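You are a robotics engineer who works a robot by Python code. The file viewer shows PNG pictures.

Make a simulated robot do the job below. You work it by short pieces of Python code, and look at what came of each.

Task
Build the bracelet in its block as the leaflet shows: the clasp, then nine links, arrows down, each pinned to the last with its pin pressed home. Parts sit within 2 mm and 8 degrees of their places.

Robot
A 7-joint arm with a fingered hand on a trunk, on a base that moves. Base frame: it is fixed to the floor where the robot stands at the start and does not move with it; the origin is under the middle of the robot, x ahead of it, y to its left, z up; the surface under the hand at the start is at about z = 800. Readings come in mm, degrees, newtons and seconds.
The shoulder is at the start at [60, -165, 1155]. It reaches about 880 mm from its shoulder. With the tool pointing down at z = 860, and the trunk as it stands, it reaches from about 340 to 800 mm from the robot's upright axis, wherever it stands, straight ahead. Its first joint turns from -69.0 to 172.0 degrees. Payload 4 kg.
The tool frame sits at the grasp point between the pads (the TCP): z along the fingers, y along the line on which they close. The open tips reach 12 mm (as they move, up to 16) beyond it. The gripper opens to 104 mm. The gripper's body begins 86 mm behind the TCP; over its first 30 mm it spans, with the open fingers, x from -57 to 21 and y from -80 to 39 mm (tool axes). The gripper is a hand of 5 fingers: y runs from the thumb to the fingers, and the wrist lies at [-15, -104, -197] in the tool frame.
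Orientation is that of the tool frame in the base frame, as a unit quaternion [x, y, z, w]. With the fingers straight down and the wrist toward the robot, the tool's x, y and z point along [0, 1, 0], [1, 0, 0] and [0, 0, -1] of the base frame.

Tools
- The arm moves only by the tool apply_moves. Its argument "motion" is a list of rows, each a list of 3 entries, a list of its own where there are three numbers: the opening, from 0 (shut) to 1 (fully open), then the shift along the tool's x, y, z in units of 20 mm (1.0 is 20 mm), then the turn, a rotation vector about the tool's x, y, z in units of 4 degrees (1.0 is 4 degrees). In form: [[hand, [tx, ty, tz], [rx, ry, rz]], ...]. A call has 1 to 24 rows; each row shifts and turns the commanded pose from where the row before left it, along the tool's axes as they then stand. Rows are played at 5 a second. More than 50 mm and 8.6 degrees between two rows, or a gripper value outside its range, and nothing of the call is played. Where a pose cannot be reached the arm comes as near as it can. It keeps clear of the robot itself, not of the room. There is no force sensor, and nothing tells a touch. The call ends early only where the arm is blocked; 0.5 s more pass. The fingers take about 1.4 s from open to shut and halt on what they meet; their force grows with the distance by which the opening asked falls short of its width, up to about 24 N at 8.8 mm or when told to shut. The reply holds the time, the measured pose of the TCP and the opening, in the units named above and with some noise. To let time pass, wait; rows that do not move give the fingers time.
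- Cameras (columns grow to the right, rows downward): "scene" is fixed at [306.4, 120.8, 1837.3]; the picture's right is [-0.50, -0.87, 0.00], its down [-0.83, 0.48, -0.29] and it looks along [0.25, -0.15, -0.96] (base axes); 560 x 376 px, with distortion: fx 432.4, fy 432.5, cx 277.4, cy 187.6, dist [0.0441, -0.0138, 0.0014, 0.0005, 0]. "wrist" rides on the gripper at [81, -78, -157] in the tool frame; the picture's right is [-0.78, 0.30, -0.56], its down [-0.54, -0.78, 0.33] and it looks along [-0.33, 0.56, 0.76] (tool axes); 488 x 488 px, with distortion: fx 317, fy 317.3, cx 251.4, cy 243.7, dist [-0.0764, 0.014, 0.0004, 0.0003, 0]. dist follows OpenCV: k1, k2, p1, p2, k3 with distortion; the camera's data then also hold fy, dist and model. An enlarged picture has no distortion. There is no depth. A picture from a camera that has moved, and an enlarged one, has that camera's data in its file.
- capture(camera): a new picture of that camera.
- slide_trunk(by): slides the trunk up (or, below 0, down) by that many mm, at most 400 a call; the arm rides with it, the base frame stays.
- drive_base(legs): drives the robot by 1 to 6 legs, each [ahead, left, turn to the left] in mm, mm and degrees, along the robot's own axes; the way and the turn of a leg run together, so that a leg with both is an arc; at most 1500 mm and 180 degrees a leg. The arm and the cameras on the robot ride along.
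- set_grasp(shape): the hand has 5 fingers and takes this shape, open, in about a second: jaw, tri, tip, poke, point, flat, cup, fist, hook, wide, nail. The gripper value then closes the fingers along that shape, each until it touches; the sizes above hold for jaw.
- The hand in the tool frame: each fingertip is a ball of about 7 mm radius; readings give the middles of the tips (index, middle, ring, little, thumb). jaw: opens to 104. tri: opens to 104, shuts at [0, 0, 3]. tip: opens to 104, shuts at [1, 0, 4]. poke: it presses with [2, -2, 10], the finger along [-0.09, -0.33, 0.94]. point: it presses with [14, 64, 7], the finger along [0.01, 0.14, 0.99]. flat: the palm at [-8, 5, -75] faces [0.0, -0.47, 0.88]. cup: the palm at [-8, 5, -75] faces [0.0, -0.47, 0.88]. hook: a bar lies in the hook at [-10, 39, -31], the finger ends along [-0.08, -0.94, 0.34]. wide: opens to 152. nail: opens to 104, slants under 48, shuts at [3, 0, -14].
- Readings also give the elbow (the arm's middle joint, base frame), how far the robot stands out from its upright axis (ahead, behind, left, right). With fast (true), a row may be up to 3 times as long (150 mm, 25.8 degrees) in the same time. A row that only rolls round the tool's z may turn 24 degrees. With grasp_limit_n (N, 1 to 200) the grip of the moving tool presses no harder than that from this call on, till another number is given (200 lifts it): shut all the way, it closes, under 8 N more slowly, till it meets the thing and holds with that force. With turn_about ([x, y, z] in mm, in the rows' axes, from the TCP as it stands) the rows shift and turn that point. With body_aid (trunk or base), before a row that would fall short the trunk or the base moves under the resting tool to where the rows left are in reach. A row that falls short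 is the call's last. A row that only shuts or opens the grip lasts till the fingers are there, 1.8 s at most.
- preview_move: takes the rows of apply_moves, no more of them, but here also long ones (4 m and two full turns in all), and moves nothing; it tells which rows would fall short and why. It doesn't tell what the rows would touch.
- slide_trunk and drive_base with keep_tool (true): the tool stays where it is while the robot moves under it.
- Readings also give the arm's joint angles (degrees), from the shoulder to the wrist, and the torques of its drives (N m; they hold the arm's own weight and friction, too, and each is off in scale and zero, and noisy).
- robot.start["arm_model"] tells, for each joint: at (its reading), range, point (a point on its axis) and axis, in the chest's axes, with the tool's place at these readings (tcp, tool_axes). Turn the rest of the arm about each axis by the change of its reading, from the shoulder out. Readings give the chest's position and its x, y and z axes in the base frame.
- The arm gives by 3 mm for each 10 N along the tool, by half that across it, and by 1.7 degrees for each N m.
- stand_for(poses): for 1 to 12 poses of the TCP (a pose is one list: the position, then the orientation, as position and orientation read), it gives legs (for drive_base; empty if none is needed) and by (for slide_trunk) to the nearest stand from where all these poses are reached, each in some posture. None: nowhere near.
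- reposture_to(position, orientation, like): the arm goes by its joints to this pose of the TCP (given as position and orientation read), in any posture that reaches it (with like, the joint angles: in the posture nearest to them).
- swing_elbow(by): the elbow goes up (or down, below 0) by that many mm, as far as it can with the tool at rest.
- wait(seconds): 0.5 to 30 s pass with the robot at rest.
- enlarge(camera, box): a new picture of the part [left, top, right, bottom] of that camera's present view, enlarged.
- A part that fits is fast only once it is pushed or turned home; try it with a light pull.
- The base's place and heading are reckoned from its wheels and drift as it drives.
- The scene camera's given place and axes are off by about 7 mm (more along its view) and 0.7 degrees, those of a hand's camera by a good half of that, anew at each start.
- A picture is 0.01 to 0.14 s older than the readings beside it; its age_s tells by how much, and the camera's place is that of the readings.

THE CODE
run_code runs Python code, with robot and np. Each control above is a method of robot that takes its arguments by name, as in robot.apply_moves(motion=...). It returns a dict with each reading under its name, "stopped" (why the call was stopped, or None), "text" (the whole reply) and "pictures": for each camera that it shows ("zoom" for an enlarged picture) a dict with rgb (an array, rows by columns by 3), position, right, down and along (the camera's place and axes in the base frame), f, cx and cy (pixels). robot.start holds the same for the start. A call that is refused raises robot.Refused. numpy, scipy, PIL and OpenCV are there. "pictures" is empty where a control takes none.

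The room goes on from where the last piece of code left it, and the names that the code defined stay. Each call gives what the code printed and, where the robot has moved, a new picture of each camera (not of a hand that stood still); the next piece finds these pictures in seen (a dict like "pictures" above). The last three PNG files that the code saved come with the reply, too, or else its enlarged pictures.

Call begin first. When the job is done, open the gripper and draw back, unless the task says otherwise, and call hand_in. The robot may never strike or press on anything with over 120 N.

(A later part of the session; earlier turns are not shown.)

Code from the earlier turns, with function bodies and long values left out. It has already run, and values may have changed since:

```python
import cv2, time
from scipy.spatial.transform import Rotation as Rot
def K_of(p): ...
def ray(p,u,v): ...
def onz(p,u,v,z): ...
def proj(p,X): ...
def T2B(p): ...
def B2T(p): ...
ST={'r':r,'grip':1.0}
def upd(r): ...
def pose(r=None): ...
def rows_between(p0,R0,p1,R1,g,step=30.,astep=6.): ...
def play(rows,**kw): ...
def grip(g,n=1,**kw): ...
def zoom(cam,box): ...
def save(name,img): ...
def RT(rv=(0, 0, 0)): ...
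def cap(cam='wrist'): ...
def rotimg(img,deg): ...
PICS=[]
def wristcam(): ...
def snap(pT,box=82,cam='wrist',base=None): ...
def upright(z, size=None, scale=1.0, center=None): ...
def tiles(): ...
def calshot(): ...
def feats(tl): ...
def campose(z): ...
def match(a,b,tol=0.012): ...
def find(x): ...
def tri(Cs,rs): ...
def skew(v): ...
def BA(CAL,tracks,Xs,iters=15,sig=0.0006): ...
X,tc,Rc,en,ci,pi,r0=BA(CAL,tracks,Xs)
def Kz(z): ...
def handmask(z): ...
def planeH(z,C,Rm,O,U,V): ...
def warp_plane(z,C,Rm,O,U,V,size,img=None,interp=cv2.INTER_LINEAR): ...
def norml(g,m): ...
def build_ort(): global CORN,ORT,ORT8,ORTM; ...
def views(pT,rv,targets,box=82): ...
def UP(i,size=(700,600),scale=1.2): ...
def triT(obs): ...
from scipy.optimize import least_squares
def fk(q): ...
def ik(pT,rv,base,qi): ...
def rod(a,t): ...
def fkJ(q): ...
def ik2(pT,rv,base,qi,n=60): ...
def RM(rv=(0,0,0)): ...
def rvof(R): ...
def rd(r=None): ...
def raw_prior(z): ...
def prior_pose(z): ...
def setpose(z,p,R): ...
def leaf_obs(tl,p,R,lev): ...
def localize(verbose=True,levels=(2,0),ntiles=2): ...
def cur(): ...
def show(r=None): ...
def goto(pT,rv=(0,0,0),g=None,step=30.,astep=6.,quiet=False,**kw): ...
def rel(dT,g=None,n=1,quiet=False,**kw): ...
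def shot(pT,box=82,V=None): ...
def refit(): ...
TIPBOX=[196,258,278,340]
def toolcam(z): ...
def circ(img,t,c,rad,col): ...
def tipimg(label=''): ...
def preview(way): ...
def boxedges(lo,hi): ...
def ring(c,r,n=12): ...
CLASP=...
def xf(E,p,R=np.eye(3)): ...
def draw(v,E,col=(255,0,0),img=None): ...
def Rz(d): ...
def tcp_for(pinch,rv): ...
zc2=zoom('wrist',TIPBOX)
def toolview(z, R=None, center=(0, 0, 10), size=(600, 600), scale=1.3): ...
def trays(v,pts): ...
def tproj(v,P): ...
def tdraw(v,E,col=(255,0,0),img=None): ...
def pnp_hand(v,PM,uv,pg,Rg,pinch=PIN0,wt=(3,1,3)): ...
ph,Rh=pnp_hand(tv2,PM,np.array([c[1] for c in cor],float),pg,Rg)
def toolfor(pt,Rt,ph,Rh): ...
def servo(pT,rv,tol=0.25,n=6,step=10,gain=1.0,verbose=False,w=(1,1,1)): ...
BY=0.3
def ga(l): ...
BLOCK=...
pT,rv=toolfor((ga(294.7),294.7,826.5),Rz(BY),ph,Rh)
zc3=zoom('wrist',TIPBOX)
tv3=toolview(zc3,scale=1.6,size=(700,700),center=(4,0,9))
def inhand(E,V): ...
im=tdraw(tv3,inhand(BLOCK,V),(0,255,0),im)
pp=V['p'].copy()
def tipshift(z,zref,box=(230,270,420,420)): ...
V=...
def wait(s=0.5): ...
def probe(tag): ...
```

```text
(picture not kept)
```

```python
def track(z,zref,Pt,half=45,srch=30):
    # image shift of the held thing near tool point Pt, as a tool-frame shift across the view ray
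    t=toolcam(zref); u,v=[int(round(x)) for x in proj(t,Pt)[0]]
    def pre(z):
        g=cv2.GaussianBlur(z['rgb'].astype(np.float32),(0,0),1.0); return np.sqrt(np.hypot(cv2.Sobel(g,cv2.CV_32F,1,0),cv2.Sobel(g,cv2.CV_32F,0,1)).sum(2))
    g0,g1=pre(zref),pre(z)
    res=cv2.matchTemplate(g1[v-half-srch:v+half+srch,u-half-srch:u+half+srch],g0[v-half:v+half,u-half:u+half],cv2.TM_CCOEFF_NORMED)
    j=np.unravel_index(res.argmax(),res.shape); du,dv=j[1]-srch,j[0]-srch
    o,d=ray(t,u+du,v+dv); o,d0=ray(t,u,v); dist=np.linalg.norm(np.array(Pt)-tc)
    return (d-d0)*dist,res.max()
def look_clasp(sv=True):
    V=localize(verbose=False); z=zoom('wrist',TIPBOX); setpose(z,V['p'],V['R'])
    sh,q=track(z,zc2,ph+Rh@np.array([-1,8,21]))
    pw=V['p']+V['R']@(ph+sh); Rw=V['R']@Rh
    print('clasp foot',pw,'rot',np.degrees(Rot.from_matrix(Rw).as_rotvec()),'sh',sh,round(q,2),'w',ST['r']['grip_width'],'t',ST['r']['t'])
    if sv:
        tv=toolview(z,scale=1.6,size=(700,700),center=(4,0,9))
        im=tdraw(tv,xf(CLASP,ph+sh,Rh)); im=tdraw(tv,inhand(BLOCK,V),(0,255,0),im); save('z0.png',np.hstack([tv['rgb'],im]))
    return pw
goal=np.array([ga(294.7),294.7,824.7])
for i in range(6):
    pw=look_clasp(); e=goal-pw
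    if np.abs(e[:2]).max()<0.35 and abs(e[2])<0.8: break
    rel(e,quiet=True); wait(0.5)
```

```text
clasp foot [660.2  295.19 832.87] rot [ 0.32 -0.08  0.41] sh [ 0.49 -0.5   0.46] 0.83 w 5.4 t 168.8
clasp foot [660.64 294.68 824.11] rot [ 0.32 -0.08  0.4 ] sh [ 0.76 -0.2   0.43] 0.76 w 5.1 t 170.0
clasp foot [659.79 295.05 824.51] rot [ 0.32 -0.07  0.4 ] sh [ 0.81 -0.12  0.41] 0.76 w 5.1 t 170.9
clasp foot [659.79 295.04 824.5 ] rot [ 0.32 -0.07  0.41] sh [ 0.81 -0.12  0.41] 0.76 w 5.1 t 171.7
clasp foot [660.92 295.1  824.76] rot [ 0.32 -0.09  0.4 ] sh [ 0.76 -0.2   0.43] 0.76 w 5.1 t 172.6
clasp foot [660.96 294.3  825.06] rot [ 0.32 -0.1   0.4 ] sh [ 0.76 -0.2   0.43] 0.75 w 5.1 t 173.5
at 174 s; pictures: scene, wrist, z0.png
```

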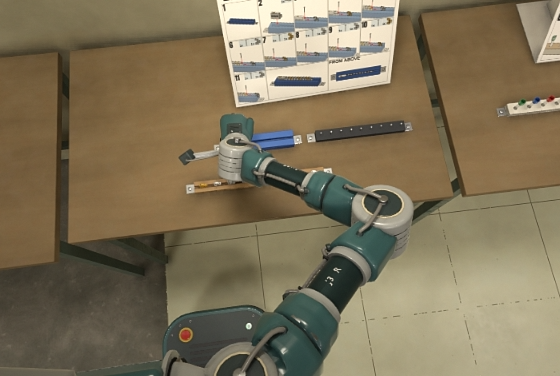

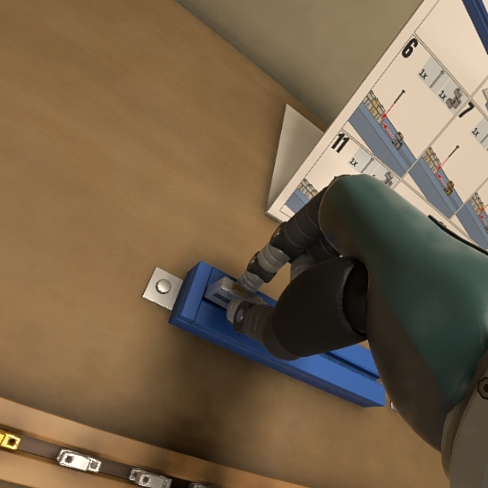

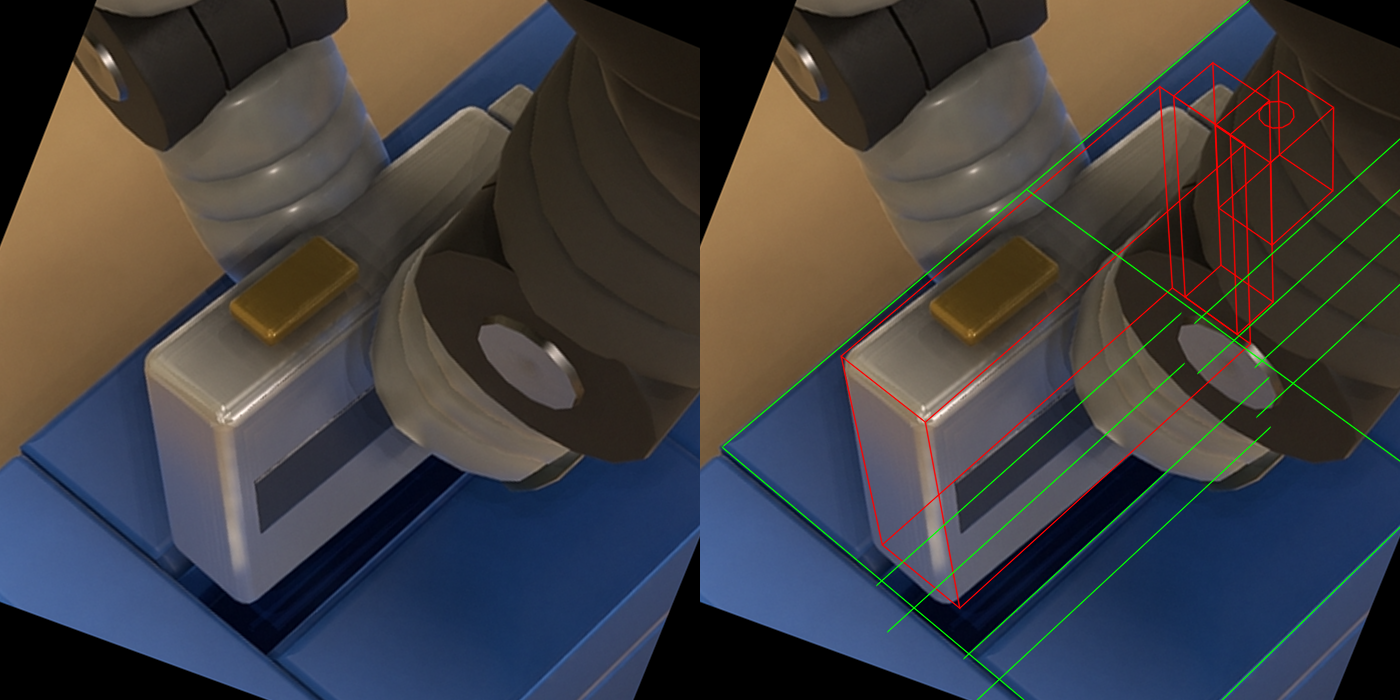

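```python
rel((-0.3,-0.4,-4),n=3); wait(0.5); pw=look_clasp()
```

```text
t 175.5 T [659.75 289.51 841.76] rv [ 1.44 -4.86 -2.68] w 5.0 tips [1.2, 7.9, 4.0] [1.2, -9.4, 2.9] stop None 
clasp foot [659.25 293.69 820.64] rot [ 0.32 -0.07  0.39] sh [ 0.36 -0.55  0.44] 0.77 w 5.0 t 176.0
at 176 s; pictures: scene, wrist, z0.png
```

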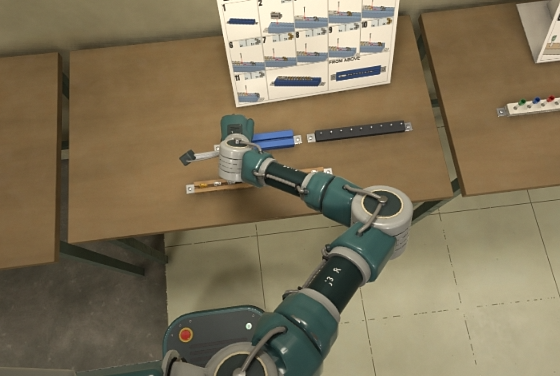

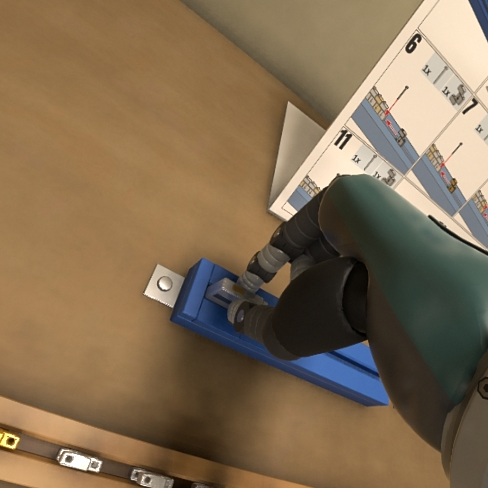

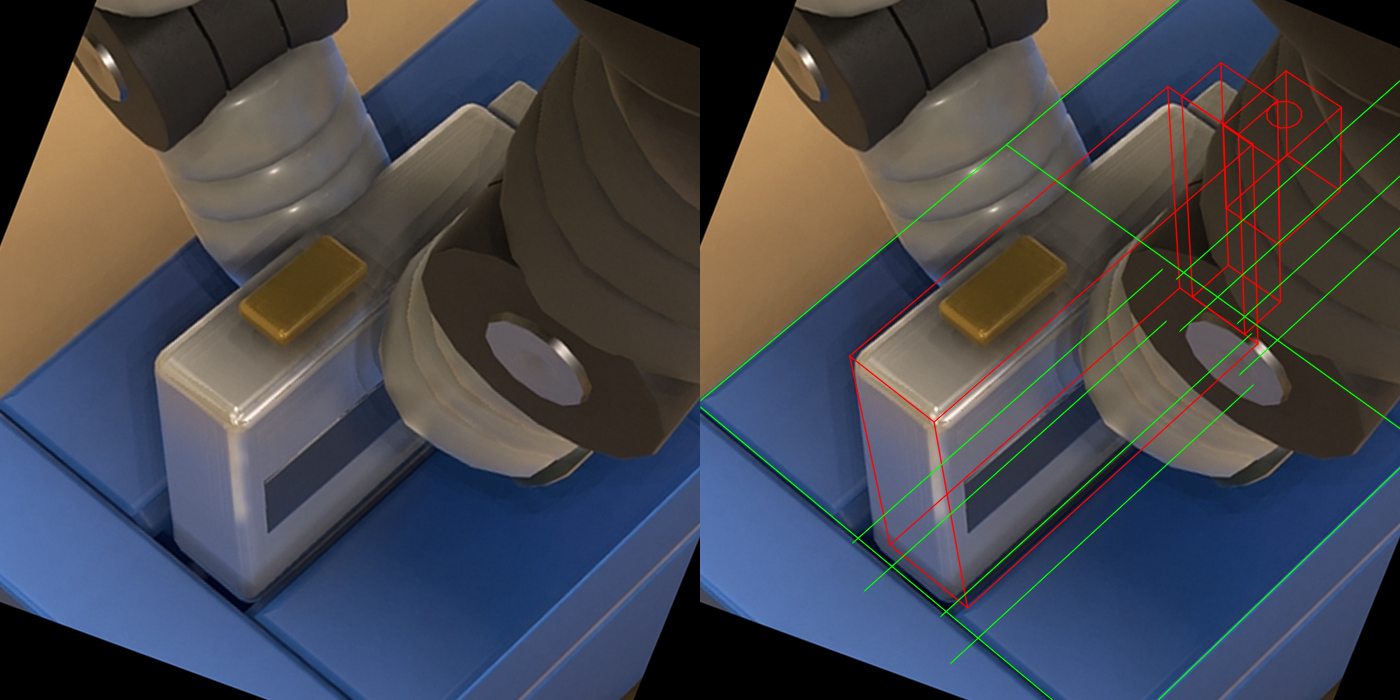

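```python
rel((0.7,0.6,-2.5),n=2); wait(0.5); pw=look_clasp(False)
rel((0,0,815.3-pw[2]),n=2); wait(0.5); pw=look_clasp()
```

```text
t 176.7 T [659.5  288.32 837.96] rv [ 1.47 -4.6  -2.52] w 5.0 tips [1.2, 7.9, 4.0] [1.2, -9.4, 2.9] stop None 
clasp foot [659.42 294.25 817.63] rot [ 0.33 -0.07  0.4 ] sh [ 0.52 -0.61  0.54] 0.79 w 4.4 t 177.2
t 177.9 T [658.92 290.46 836.05] rv [ 1.5  -4.76 -2.52] w 4.2 tips [1.2, 7.9, 4.0] [1.2, -9.4, 2.9] stop None 
clasp foot [660.02 295.27 815.56] rot [ 0.33 -0.1   0.41] sh [ 1.   -0.29  0.58] 0.77 w 4.2 t 178.4
at 178 s; pictures: scene, wrist, z0.png
```

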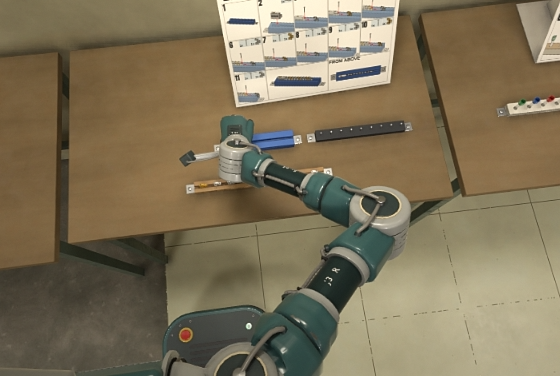

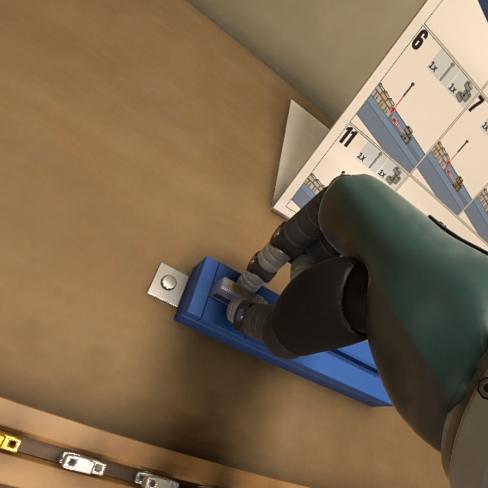

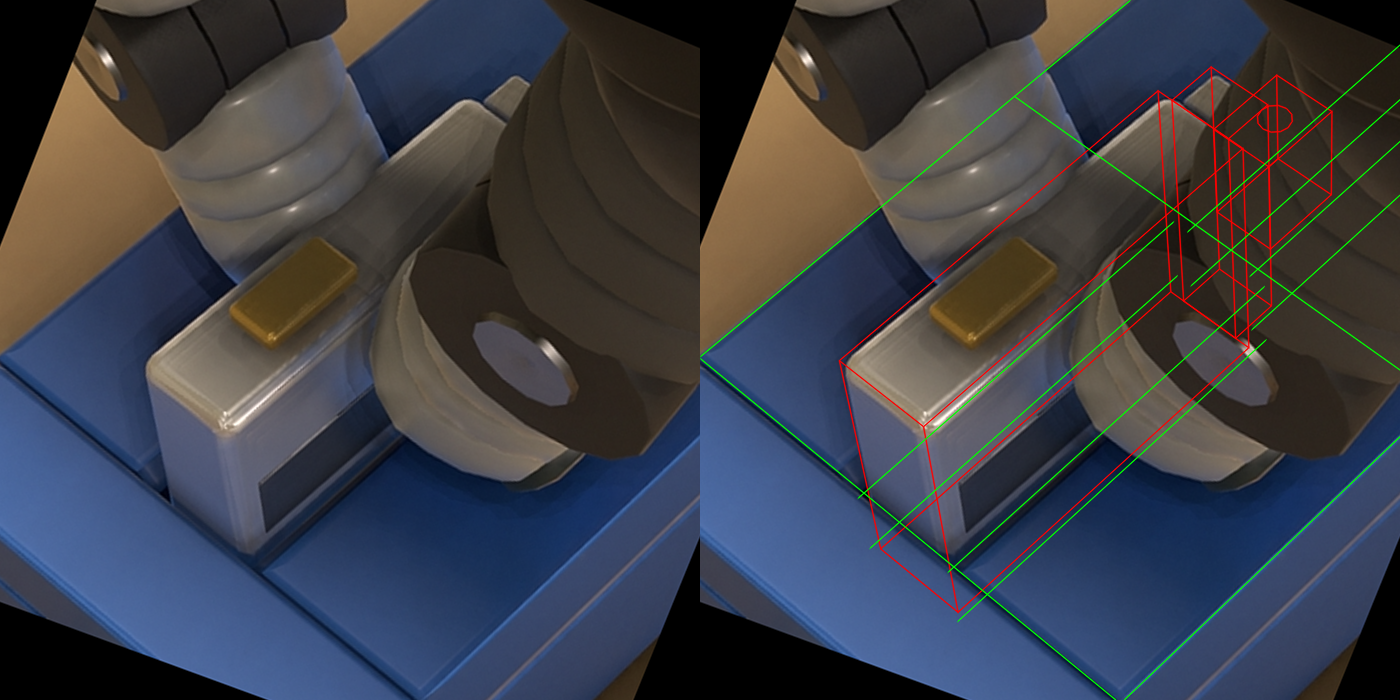

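```python
grip(0.16); show(); rel((0,0,30),n=3)
i1=views((660,215,885),(0,0,0),[(660,285,830)])
i2=views((610,205,880),(0,-25,0),[(660,285,830)])
cw=np.array([ga(294.7),294.7,815.2])
save('z0.png',np.hstack([draw(UP(i1[0],scale=1.4),xf(CLASP,cw,Rz(BY))),draw(UP(i2[0],scale=1.4),xf(CLASP,cw,Rz(BY)))]))
```

```text
t 179.9 T [658.89 290.77 836.35] rv [ 1.56 -4.67 -2.52] w 20.6 tips [0.3, 15.1, 4.6] [0.2, -18.6, 3.4] stop None 
t 180.9 T [659.68 290.7  866.95] rv [ 1.56 -4.67 -2.68] w 18.7 tips [0.3, 16.0, 3.6] [0.2, -16.1, 3.3] stop None 
Traceback (most recent call last):
  File "code49", line 3, in <module>
    i1=views((660,215,885),(0,0,0),[(660,285,830)])
  File "code20", line 3, in views
    goto(pT,RT(rv),quiet=True); V=localize()
    ~~~~^^^^^^^^^^^^^^^^^^^^^^
  File "code31", line 78, in goto
    r=play(rows_between(p0,R0,np.array(pT,float),RM(rv),g,step,astep),**kw)
           ~~~~~~~~~~~~^^^^^^^^^^^^^^^^^^^^^^^^^^^^^^^^^^^^^^^^^^^^^^
  File "code8", line 16, in rows_between
    rows.append([float(g),[float(x) for x in Rc.T@dp/n/20],[float(x) for x in np.degrees(rv)/n/4]])
                                                            ~~~~~^^^
TypeError: only length-1 arrays can be converted to Python scalars
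at 181 s; pictures: scene, wrist
```

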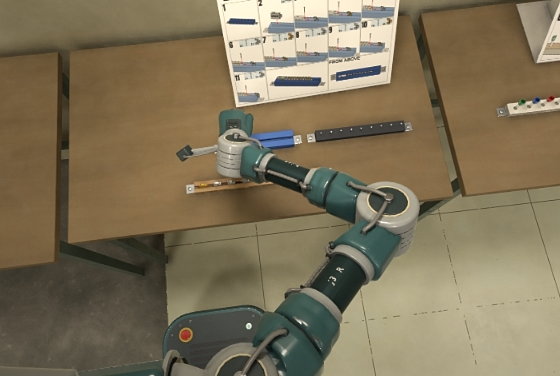

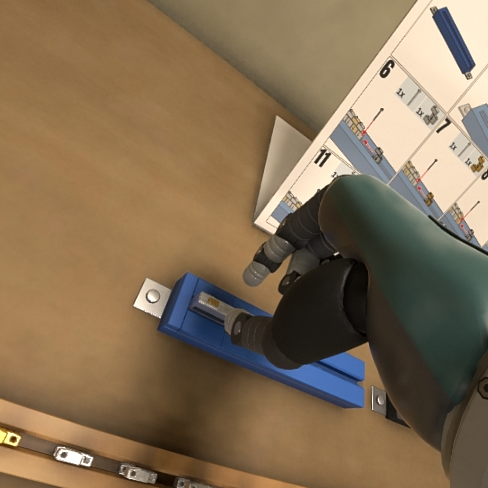

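```python
def views(pT,rv,targets,box=82):
    goto(pT,rv,quiet=True); wait(0.5); V=localize()
    ids=[shot(t,box)['id'] for t in targets]
    print(ids,ST['r']['joint angles'],ST['r']['stopped']); return ids
i1=views((660,215,885),(0,0,0),[(660,285,830)])
i2=views((610,205,880),(0,-25,0),[(660,285,830)])
cw=np.array([ga(294.7),294.7,815.2])
save('z0.png',np.hstack([UP(i1[0],scale=1.4)['rgb'],UP(i2[0],scale=1.4)['rgb']]))
```

```text
LOC [660.16 215.85 884.62] rv [-0.35 -0.2   0.52] n 159 sd [0.03 0.04 0.07] vs prior [0.54 0.56 0.12] res 0.04
[40] [69.4, 57.2, -95.1, 98.8, 39.1, -47.7, 63.8] None
LOC [609.9  205.55 879.46] rv [ -0.   -24.89  -0.05] n 329 sd [0.06 0.04 0.07] vs prior [ 0.55  1.14 -0.13] res 0.06
[41] [46.4, 67.0, -87.2, 113.4, -17.6, -47.9, 101.1] None
at 184 s; pictures: scene, wrist, z0.png
```

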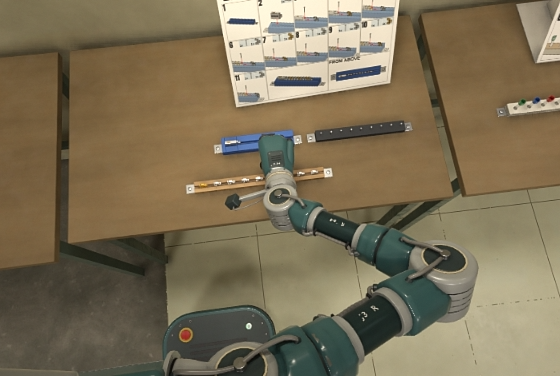

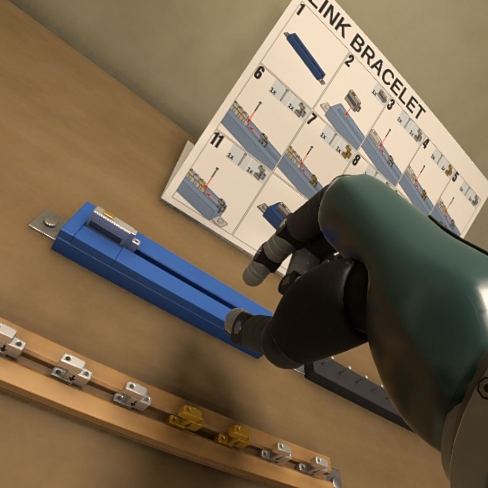

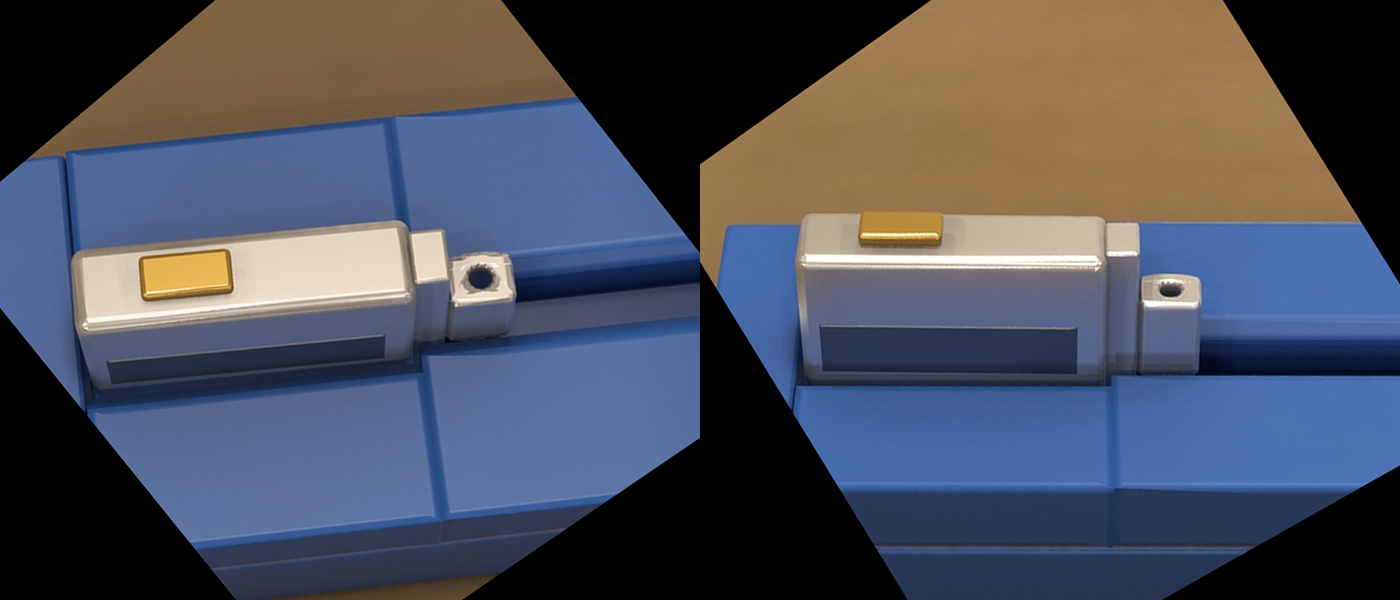

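```python
va,vb=UP(40,scale=1.4),UP(41,scale=1.4)
for n,a,b in [('hole',(480,277.5),(471.5,290)),('neck near R',(447,279),(439,256)),('neck far R',(443,230),(438,223)),('tongue near R',(517,299),(502,307)),('rear near',(79,332),(98,266)),('stripe TL',(106,362),(120,326)),('stripe TR',(385,336),(377,328))]:
    print(n,*triT([(va,*a),(vb,*b)]))
def ortho(z,c,size=(300,300),res=0.08):
    # top view of the plane z=c[2]; picture right = -l, up = +a
    U=np.array([0,-res,0]); Vv=np.array([-res,0,0]); O=np.array(c,float)-U*(size[0]-1)/2-Vv*(size[1]-1)/2
    return warp_plane(z,z['C'],z['Rc'],O,U,Vv,size,interp=cv2.INTER_CUBIC)
def darkspot(z,c,rad=2.2,res=0.05,rh=1.05):
    n=int((rad+2.2)*2/res)|1; im=ortho(z,c,(n,n),res); g=im.astype(np.float32).max(2)
    k=int(2.1/res); yy,xx=np.mgrid[-k:k+1,-k:k+1]*res; rr=np.hypot(xx,yy)
    ker=(rr<rh)/(rr<rh).sum()-((rr>1.35)&(rr<2.1))/((rr>1.35)&(rr<2.1)).sum()
    s=cv2.filter2D(np.log(g+10),-1,ker.astype(np.float32)); yy,xx=(np.mgrid[0:n,0:n]-(n-1)/2)*res; s[np.hypot(xx,yy)>rad]=9
    j=np.unravel_index(s.argmin(),s.shape); return np.array([c[0]-yy[j],c[1]-xx[j],c[2]]),-s.min()
LKg=[np.array([561.1+0.0,99.3+36*i,827.9]) for i in range(9)]
LK={}
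for pT,idx in [((550,60,880),[0,1,2]),((550,170,880),[3,4,5]),((550,280,880),[6,7,8])]:
    ids=views(pT,(0,0,0),[LKg[i]+[0,-6,-8] for i in idx])
    for i,k in zip(idx,ids):
        h,q=darkspot(PICS[k],LKg[i],rad=3.5); h2,q2=darkspot(PICS[k],h+[0,-12,-6.4],rad=1.5); LK[i]=dict(h=h,h2=h2,id=k); print(i,h,round(q,2),h2,round(q2,2))
save('z0.png',np.vstack([np.hstack([ortho(PICS[LK[3*j+i]['id']],LK[3*j+i]['h'],(360,200)) for i in range(3)]) for j in range(3)]))
```

```text
hole [660.28 273.63 830.57] [0.07, 0.07]
neck near R [658.17 277.03 836.52] [0.13, 0.13]
neck far R [662.56 276.95 837.06] [0.03, 0.03]
tongue near R [657.91 270.68 830.43] [0.01, 0.01]
rear near [657.01 309.33 836.08] [0.03, 0.03]
stripe TL [656.64 307.65 828.9 ] [0.05, 0.05]
stripe TR [656.2  282.74 829.17] [0.01, 0.01]
LOC [549.79  58.52 880.41] rv [ 0.22 -0.07 -0.09] n 264 sd [0.03 0.06 0.09] vs prior [ 0.34  0.03 -0.92] res 0.05
[42, 43, 44] [60.6, 84.2, -93.1, 106.2, 44.5, -29.8, 50.2] None
0 [561.15  99.45 827.9 ] 1.04 [561.25  87.4  821.5 ] 0.96
1 [561.   134.35 827.9 ] 1.1 [561.1  122.35 821.5 ] 0.82
2 [560.85 169.35 827.9 ] 1.03 [560.95 157.4  821.5 ] 0.79
LOC [550.28 170.74 879.33] rv [-0.16 -0.02 -0.08] n 272 sd [0.05 0.05 0.1 ] vs prior [ 0.11  0.93 -0.42] res 0.04
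[45, 46, 47] [61.5, 74.5, -94.5, 116.8, 28.5, -46.1, 70.6] None
3 [560.65 204.3  827.9 ] 1.02 [560.75 192.3  821.5 ] 0.62
4 [560.55 239.85 827.9 ] 0.83 [560.65 227.35 821.5 ] 0.84
5 [560.35 277.6  827.9 ] 0.11 [560.25 266.35 821.5 ] 0.22
LOC [549.71 279.82 880.09] rv [-0.16 -0.02 -0.08] n 183 sd [0.07 0.06 0.12] vs prior [ 0.29  0.42 -0.39] res 0.04
[48, 49, 50] [60.3, 59.7, -93.3, 120.9, 22.9, -63.0, 80.9] None
6 [559.55 312.75 827.9 ] 0.11 [559.8  300.85 821.5 ] 0.12
7 [560.55 347.85 827.9 ] 0.06 [559.8  335.95 821.5 ] 0.25
8 [559.8 386.8 827.9] 0.01 [559.4 376.2 821.5] 0.1
at 190 s; pictures: scene, wrist, z0.png
```

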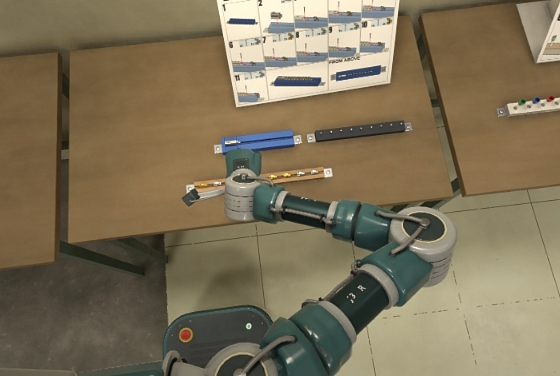

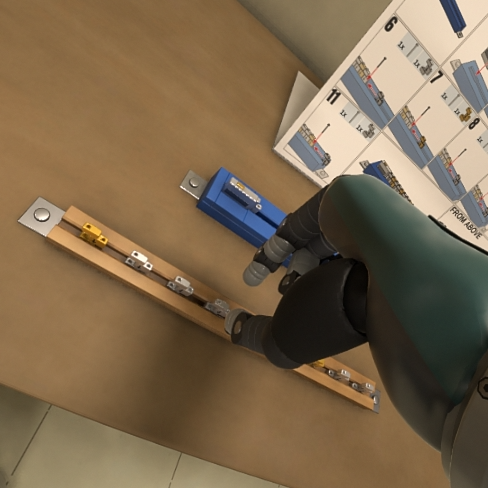

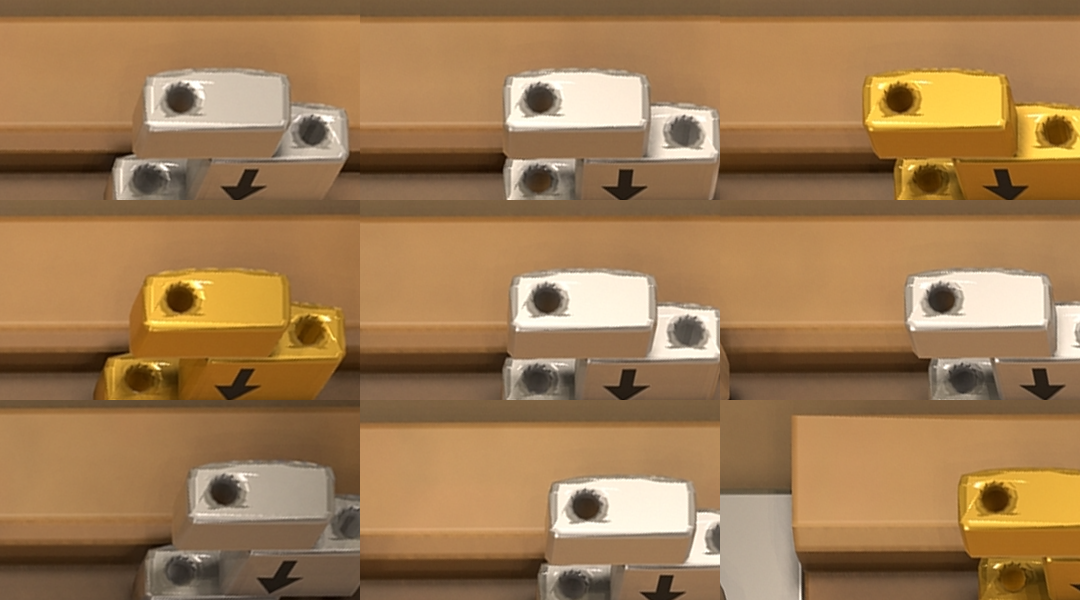

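```python
for i in range(9):
    k=LK[i]['id']; h,q=darkspot(PICS[k],np.array([561.1-0.15*i,99.4+35*i,827.9]),rad=1.5); LK[i]['h']=h; print(i,h,round(q,2))
LINK=boxedges((-2.4,-8.9,16),(2.4,2.9,22.1))+boxedges((-2.4,-8.9,0),(2.4,2.9,6.2))+boxedges((-2.4,-15,6.8),(2.4,-3.5,15.8))+ring((0,0,22.1),1.2)+ring((0,0,6.2),1.2)+ring((0,-12,15.8),1.2)
def rvmul(*rvs):
    R=Rot.identity()
    for v in rvs: R=R*Rot.from_rotvec(np.radians(v))
    return np.degrees(R.as_rotvec())
RVW=rvmul((0,0,BY),(-20,0,0),(0,-4.7,-2.5)); print(RVW)
PIN0=np.array([0.7,-0.4,3.4])
GL=np.array([0,-4.5,17.5])
def settle(pT,rv,tol=(0.5,0.5,0.5),n=6,step=8,first=True,gain=0.8):
    pT=np.array(pT,float)
    if first: goto(pT,rv,step=step,quiet=True); wait(0.5)
    for i in range(n):
        V=localize(verbose=False); e=pT-V['p']
        if (np.abs(e)<tol).all() or i==n-1: break
        rel(e*(gain if np.abs(e).max()<1.5 else 1),quiet=True); wait(0.5)
    print('settle',i,'err',-e,'drv',V['rv']-rv,'n',V['n'],'t',ST['r']['t'],'w',ST['r']['grip_width'])
    return V
def handpic(V=None):
    V=V or ST['V']; z=zoom('wrist',TIPBOX); return setpose(z,V['p'],V['R'])
def TV(z,center=(3,0,10),scale=1.6,size=(600,600)): return toolview(z,R=RM(RVW),center=center,size=size,scale=scale)
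def link_approach(i):
    o=LK[i]['h']-[0,0,22.1]; tg=tcp_for(o+GL,RVW)
    p,R=cur()
    if p[2]<862: rel((0,0,865-p[2]),n=2,quiet=True)
    goto(tg+[0,0,45],RVW,g=0.16,quiet=True); goto(tg+[0,0,16],RVW,step=15,quiet=True); wait(0.5); V=localize()
    V=settle(tg,RVW,tol=(0.5,0.6,0.6))
    z=handpic(V); tv=TV(z); save('z0.png',np.hstack([tv['rgb'],tdraw(tv,inhand(xf(LINK,o,Rz(BY)),V))]))
    ST['pre']=dict(z=z,p=V['R'].T@(o-V['p']),R=V['R'].T@Rz(BY))
link_approach(0); print(ST['r']['joint angles'])
```

```text
0 [561.15  99.45 827.9 ] 1.04
1 [561.   134.35 827.9 ] 1.1
2 [560.85 169.35 827.9 ] 1.03
3 [560.65 204.3  827.9 ] 1.02
4 [560.55 239.3  827.9 ] 1.15
5 [560.35 274.25 827.9 ] 1.21
6 [560.2 309.2 827.9] 1.11
7 [560.05 344.15 827.9 ] 1.16
8 [559.85 379.15 827.9 ] 0.98
[-19.97  -5.14  -1.36]
LOC [562.82  96.34 843.12] rv [-20.15  -4.99  -1.19] n 286 sd [0.05 0.04 0.06] vs prior [-0.28  0.54 -0.55] res 0.04
settle 1 err [ 0.34 -0.54  0.33] drv [-0.16 -0.17 -0.41] n 257 t 195.6 w 18.7
[56.1, 69.7, -99.1, 108.6, 5.1, -55.5, 77.4]
at 196 s; pictures: scene, wrist, z0.png
```

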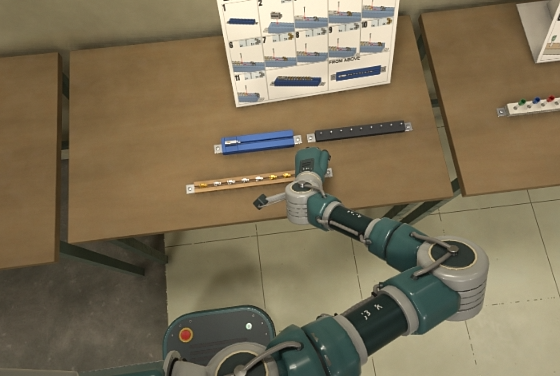

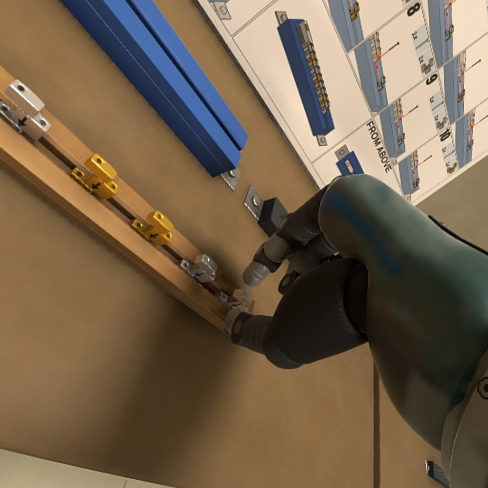

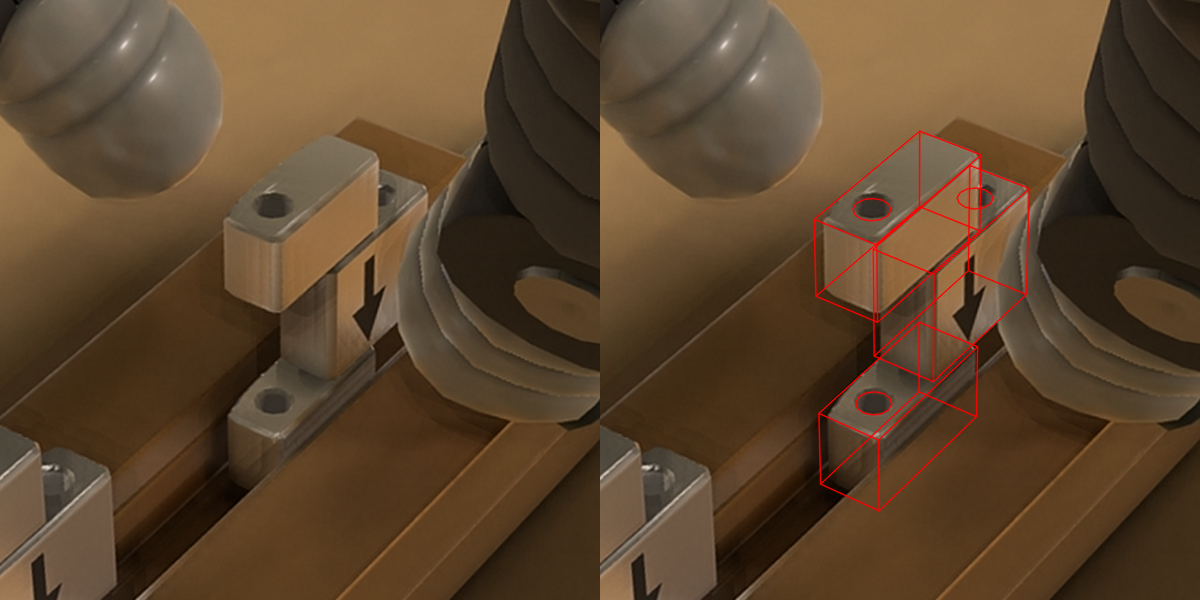

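```python
grip(0.10); show()
grip(0.0,grasp_limit_n=5); wait(0.5); show()
V=localize(); za=handpic(V)
rel((0,0,9),n=3); wait(0.5); V=localize(); zb=handpic(V); show()
E=xf(LINK,ST['pre']['p'],ST['pre']['R'])
save('z0.png',np.hstack([tdraw(TV(za),E),tdraw(TV(zb),E)]))
```

```text
t 196.7 T [561.53  94.76 826.94] rv [-20.17  -5.37  -1.75] w 13.7 tips [0.9, 10.0, 3.0] [0.2, -11.2, 1.8] stop None 
t 198.0 T [561.49  94.85 827.04] rv [-20.17  -5.37  -1.75] w 9.7 tips [1.6, 8.1, 3.6] [0.1, -8.8, 2.2] stop None 
LOC [561.49  94.98 827.16] rv [-20.13  -5.3   -1.76] n 257 sd [0.06 0.04 0.07] vs prior [ 0.42  1.22 -0.35] res 0.04
t 198.9 T [560.97  93.77 835.14] rv [-20.15  -5.37  -1.81] w 9.7 tips [1.6, 8.1, 3.6] [0.1, -8.8, 2.2] stop None 
LOC [561.06  94.27 835.04] rv [-20.13  -5.3   -1.77] n 272 sd [0.05 0.04 0.06] vs prior [ 0.24  0.78 -0.6 ] res 0.05
t 199.4 T [561.15  93.85 835.24] rv [-20.17  -5.37  -1.75] w 9.7 tips [1.6, 8.1, 3.6] [0.1, -8.8, 2.2] stop None
at 199 s; pictures: scene, wrist, z0.png
```

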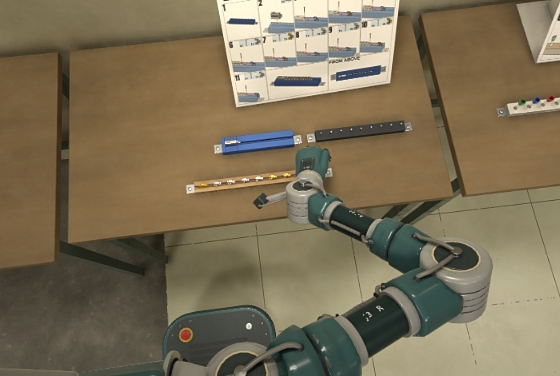

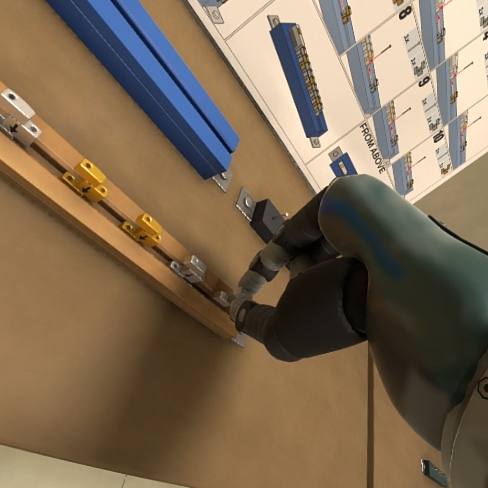

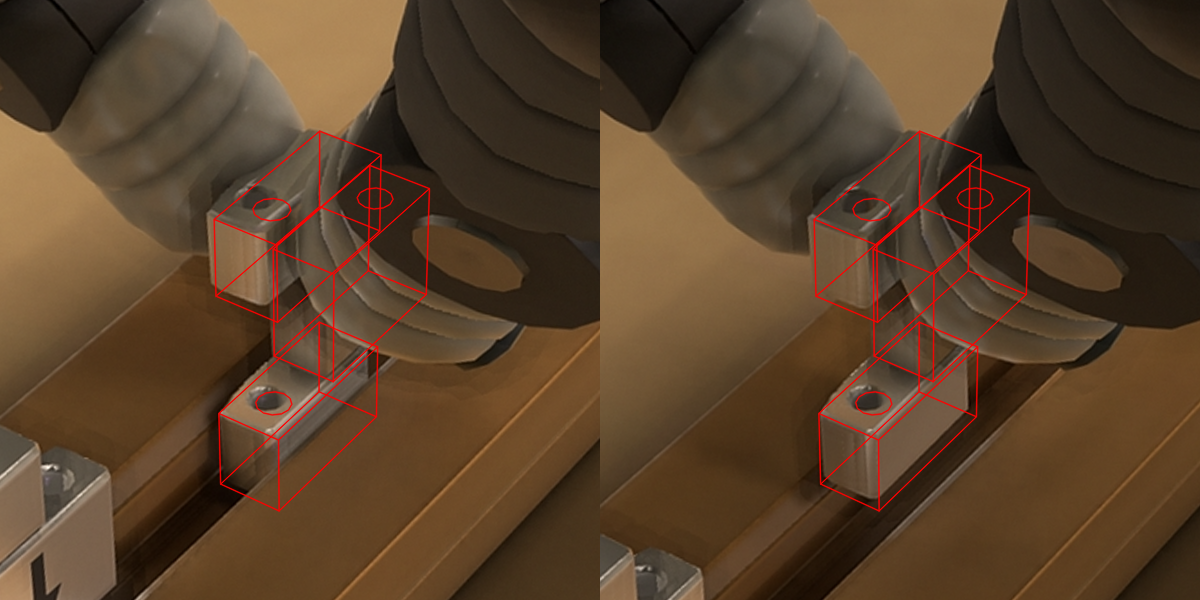

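```python
def holefind(z,p,R,c,rad=2.0,res=0.05,rh=1.05,dbg=False):
    # dark bore near model point c of a part with pose (p,R) in the tool frame; returns the ray's unit vector (tool frame)
    n=int((rad+2.2)*2/res)|1; U=R@np.array([0,-res,0]); Vv=R@np.array([-res,0,0]); O=p+R@np.array(c,float)-(U+Vv)*(n-1)/2
    im=warp_plane(z,tc,Rc,O,U,Vv,(n,n),interp=cv2.INTER_CUBIC); g=np.log(cv2.GaussianBlur(im.astype(np.float32).mean(2),(0,0),1.5)+8)
    # ring contrast: darkest sector counts
    gx,gy=cv2.Sobel(g,cv2.CV_32F,1,0),cv2.Sobel(g,cv2.CV_32F,0,1); s=np.zeros_like(g)
    for t in np.linspace(0,2*np.pi,24,endpoint=False):
        d=np.clip(gx*np.cos(t)+gy*np.sin(t),-0.1,0.25); d=cv2.GaussianBlur(d,(0,0),2.0)
        s+=cv2.warpAffine(d,np.array([[1,0,1.25/res*np.cos(t)],[0,1,1.25/res*np.sin(t)]]),(n,n),flags=cv2.INTER_LINEAR|cv2.WARP_INVERSE_MAP)/24
    yy,xx=(np.mgrid[0:n,0:n]-(n-1)/2)*res; s[np.hypot(xx,yy)>rad]=-9
    j=np.unravel_index(s.argmax(),s.shape); Xh=O+U*j[1]+Vv*j[0]; d=Xh-tc
    return d/np.linalg.norm(d),float(s.max())
HOL=np.array([[0,0,22.0],[0,0,6.05]])
def linkfit(z,p,R,rad=2.0,pre=None,verbose=True):
    pre=pre or ST['pre']
    ds=[holefind(z,p,R,c,rad) for c in HOL]
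    pin=pre['p']+pre['R']@GL
    def mk(x):
        Rn=pre['R']@Rot.from_rotvec(x[3:]).as_matrix(); return pin+pre['R']@x[:3]-Rn@GL,Rn
    def f(x):
        p_,R_=mk(x); out=[]
        for (d,q),c in zip(ds,HOL):
            v=p_+R_@c-tc; out.append((v-d*(v@d))/0.1)
        return np.r_[np.concatenate(out),x[:3]/[1.0,0.5,0.4],x[3:]/np.radians([3,4,1.5])]
    s=least_squares(f,np.zeros(6),x_scale=[1,1,1,.05,.05,.05])
    if verbose: print(' linkfit shift',s.x[:3],'rot',np.degrees(s.x[3:]),'q',[round(q,3) for d,q in ds])
    return mk(s.x)
for z in (ST['pre']['z'],za,zb): pl,Rl=linkfit(z,ST['pre']['p'],ST['pre']['R'])
rel((0,0,32),n=2)
HT=273.6; goal=np.array([ga(HT-10),HT-10,826.5])
pT,rv=toolfor(goal,Rz(BY),pl,Rl); goto(pT+[0,0,22],rv,quiet=True); goto(pT+[0,0,4],rv,step=10); wait(0.5); V=localize(); zc=handpic(V)
pl,Rl=linkfit(zc,pl,Rl)
def showlink(z,V,pl,Rl,name='z0.png'):
    tv=TV(z); im=tdraw(tv,xf(LINK,pl,Rl)); im=tdraw(tv,inhand(BLOCK,V),(0,255,0),im); save(name,np.hstack([tv['rgb'],im]))
    print('link',V['p']+V['R']@pl,'rot',np.degrees(Rot.from_matrix(V['R']@Rl).as_rotvec()))
showlink(zc,V,pl,Rl)
```

```text
linkfit shift [ 0.09 -0.21  0.16] rot [ 0.59 -0.08 -0.02] q [0.223, 0.211]
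 linkfit shift [ 0.98 -0.15  0.24] rot [ 1.25  2.69 -0.16] q [0.186, 0.178]
 linkfit shift [ 0.91 -0.09  0.18] rot [ 0.27  1.86 -0.16] q [0.198, 0.188]
t 200.3 T [560.6   94.62 869.14] rv [-20.15  -5.37  -1.81] w 9.7 tips [1.6, 8.1, 3.6] [0.1, -8.8, 2.2] stop None 
t 203.0 T [661.13 259.91 851.58] rv [-19.92  -7.32  -1.9 ] w 8.6 tips [2.2, 6.9, 2.8] [1.2, -8.6, 1.5] stop None 
LOC [660.13 259.89 851.52] rv [-20.03  -7.35  -1.88] n 125 sd [0.06 0.05 0.07] vs prior [-0.22  0.39 -0.71] res 0.06
 linkfit shift [ 0.55  0.25 -0.09] rot [ 0.37  1.72 -0.1 ] q [0.177, 0.191]
link [660.46 264.81 830.18] rot [ 0.42 -0.3   0.45]
at 204 s; pictures: scene, wrist, z0.png
```

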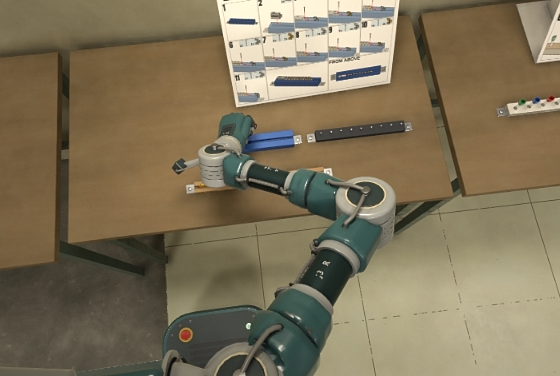

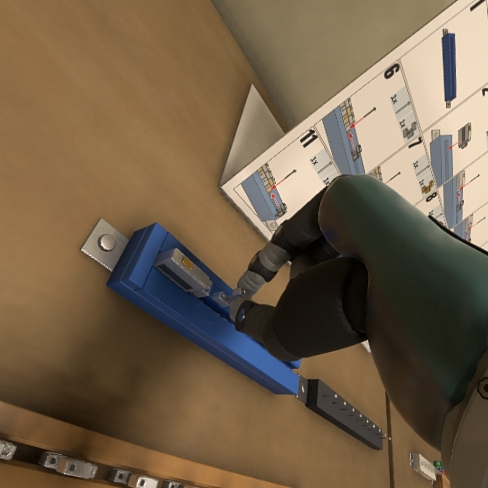

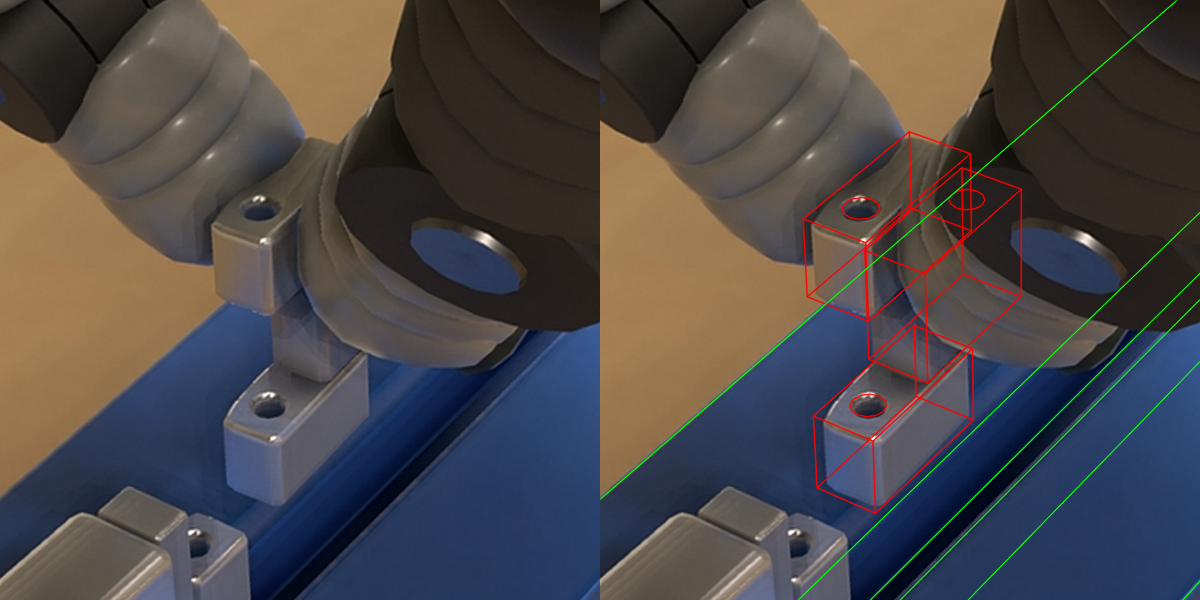

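```python
LS=dict(p=pl,R=Rl)
def look_link(sv=False,rad=1.5):
    V=localize(verbose=False); z=handpic(V); LS['p'],LS['R']=linkfit(z,LS['p'],LS['R'],rad=rad,verbose=False)
    pw=V['p']+V['R']@LS['p']; rw=np.degrees(Rot.from_matrix(V['R']@LS['R']).as_rotvec())
    dsh=ST['pre']['R'].T@(LS['p']+LS['R']@GL-ST['pre']['p'])-GL
    print('link',pw,'da %.2f'%(pw[0]-ga(pw[1])),'rot',rw,'slip',dsh,'w',ST['r']['grip_width'],'t',ST['r']['t'])
    if sv:
        tv=TV(z); im=tdraw(tv,xf(LINK,LS['p'],LS['R'])); im=tdraw(tv,inhand(BLOCK,V),(0,255,0),im); save('z0.png',np.hstack([tv['rgb'],im]))
    return pw,rw
l0=HT-9.5
pw=V['p']+V['R']@pl
for zz in (824.5,819.5,815.0):
    rel(np.array([ga(l0),l0,zz])-pw,n=2,quiet=True); wait(0.5); pw,rw=look_link(zz<816)
```

```text
link [660.73 263.94 823.73] da 0.30 rot [ 0.22 -0.36  0.46] slip [ 0.56  0.25 -0.09] w 8.2 t 204.7
link [660.38 264.24 819.82] da -0.05 rot [ 0.35 -0.41  0.46] slip [ 0.54  0.24 -0.08] w 8.2 t 205.9
link [660.43 263.83 815.18] da 0.00 rot [ 0.32 -0.65  0.41] slip [ 0.75  0.28 -0.09] w 7.8 t 207.2
at 207 s; pictures: scene, wrist, z0.png
```

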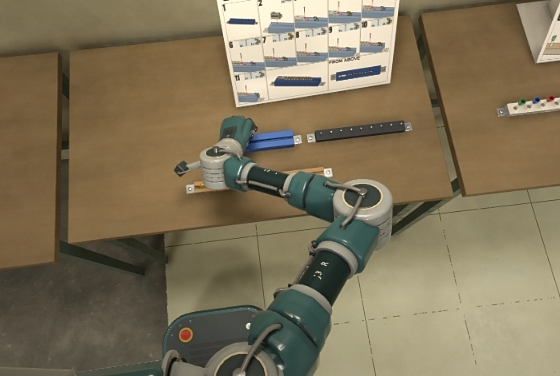

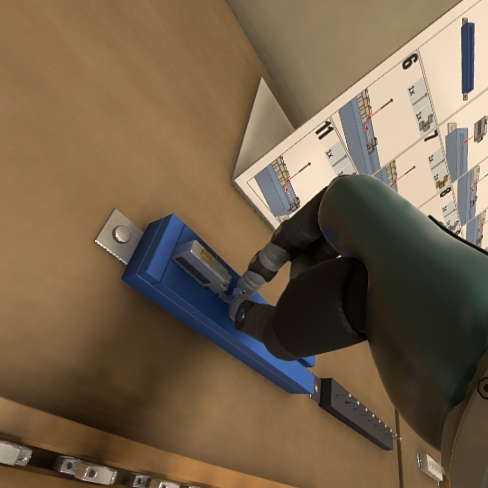

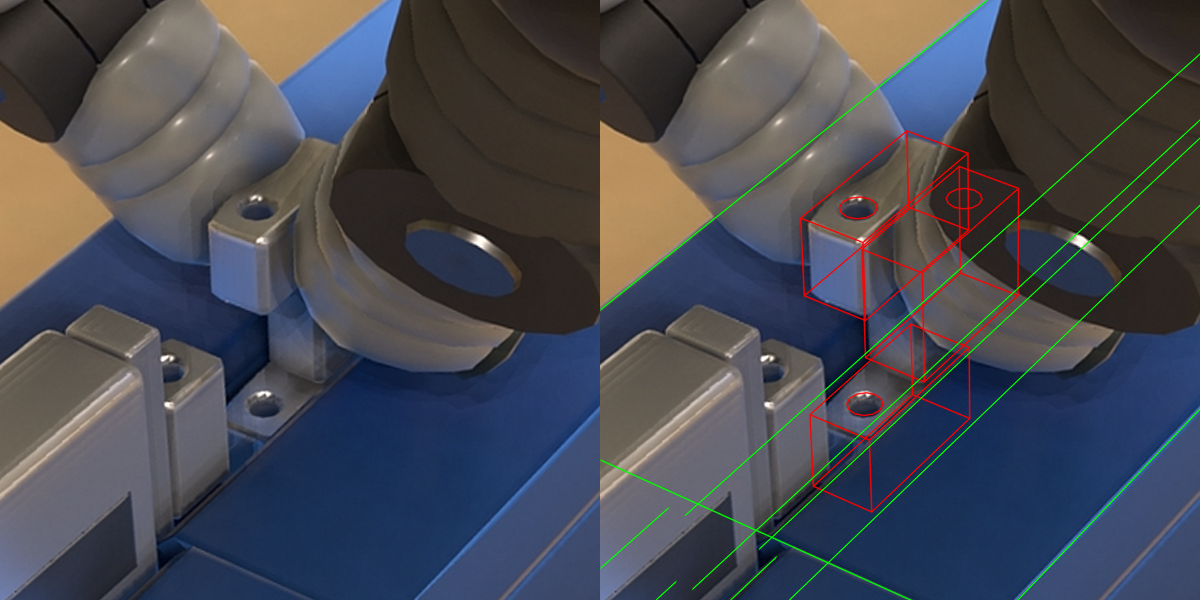

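```python
ZTOP=837.15
def look_top(sv=False,rad=2.0):
    V=localize(verbose=False); z=handpic(V)
    d,q=holefind(z,LS['p'],LS['R'],HOL[0],rad); dw=V['R']@d; hw=V['C']+dw*(ZTOP-V['C'][2])/dw[2]
    hp_=V['p']+V['R']@(LS['p']+LS['R']@HOL[0])
    print('top hole',hw,'da %.2f'%(hw[0]-ga(hw[1])),'if rigid',hp_,'q %.2f'%q,'w',ST['r']['grip_width'],'t',ST['r']['t'])
    if sv:
        tv=TV(z); im=tdraw(tv,xf(LINK,LS['p'],LS['R'])); im=tdraw(tv,inhand(BLOCK,V),(0,255,0),im); save('z0.png',np.hstack([tv['rgb'],im]))
    return hw,hp_
hw,hr=look_top()
rel((0,6,-0.3),n=4,quiet=True); wait(0.5); hw,hr=look_top(True)
```

```text
top hole [660.21 263.72 837.15] da -0.23 if rigid [660.18 263.7  837.18] q 0.18 w 7.8 t 207.2
top hole [660.12 269.22 837.15] da -0.29 if rigid [660.1  269.27 837.11] q 0.19 w 7.8 t 208.8
at 209 s; pictures: scene, wrist, z0.png
```

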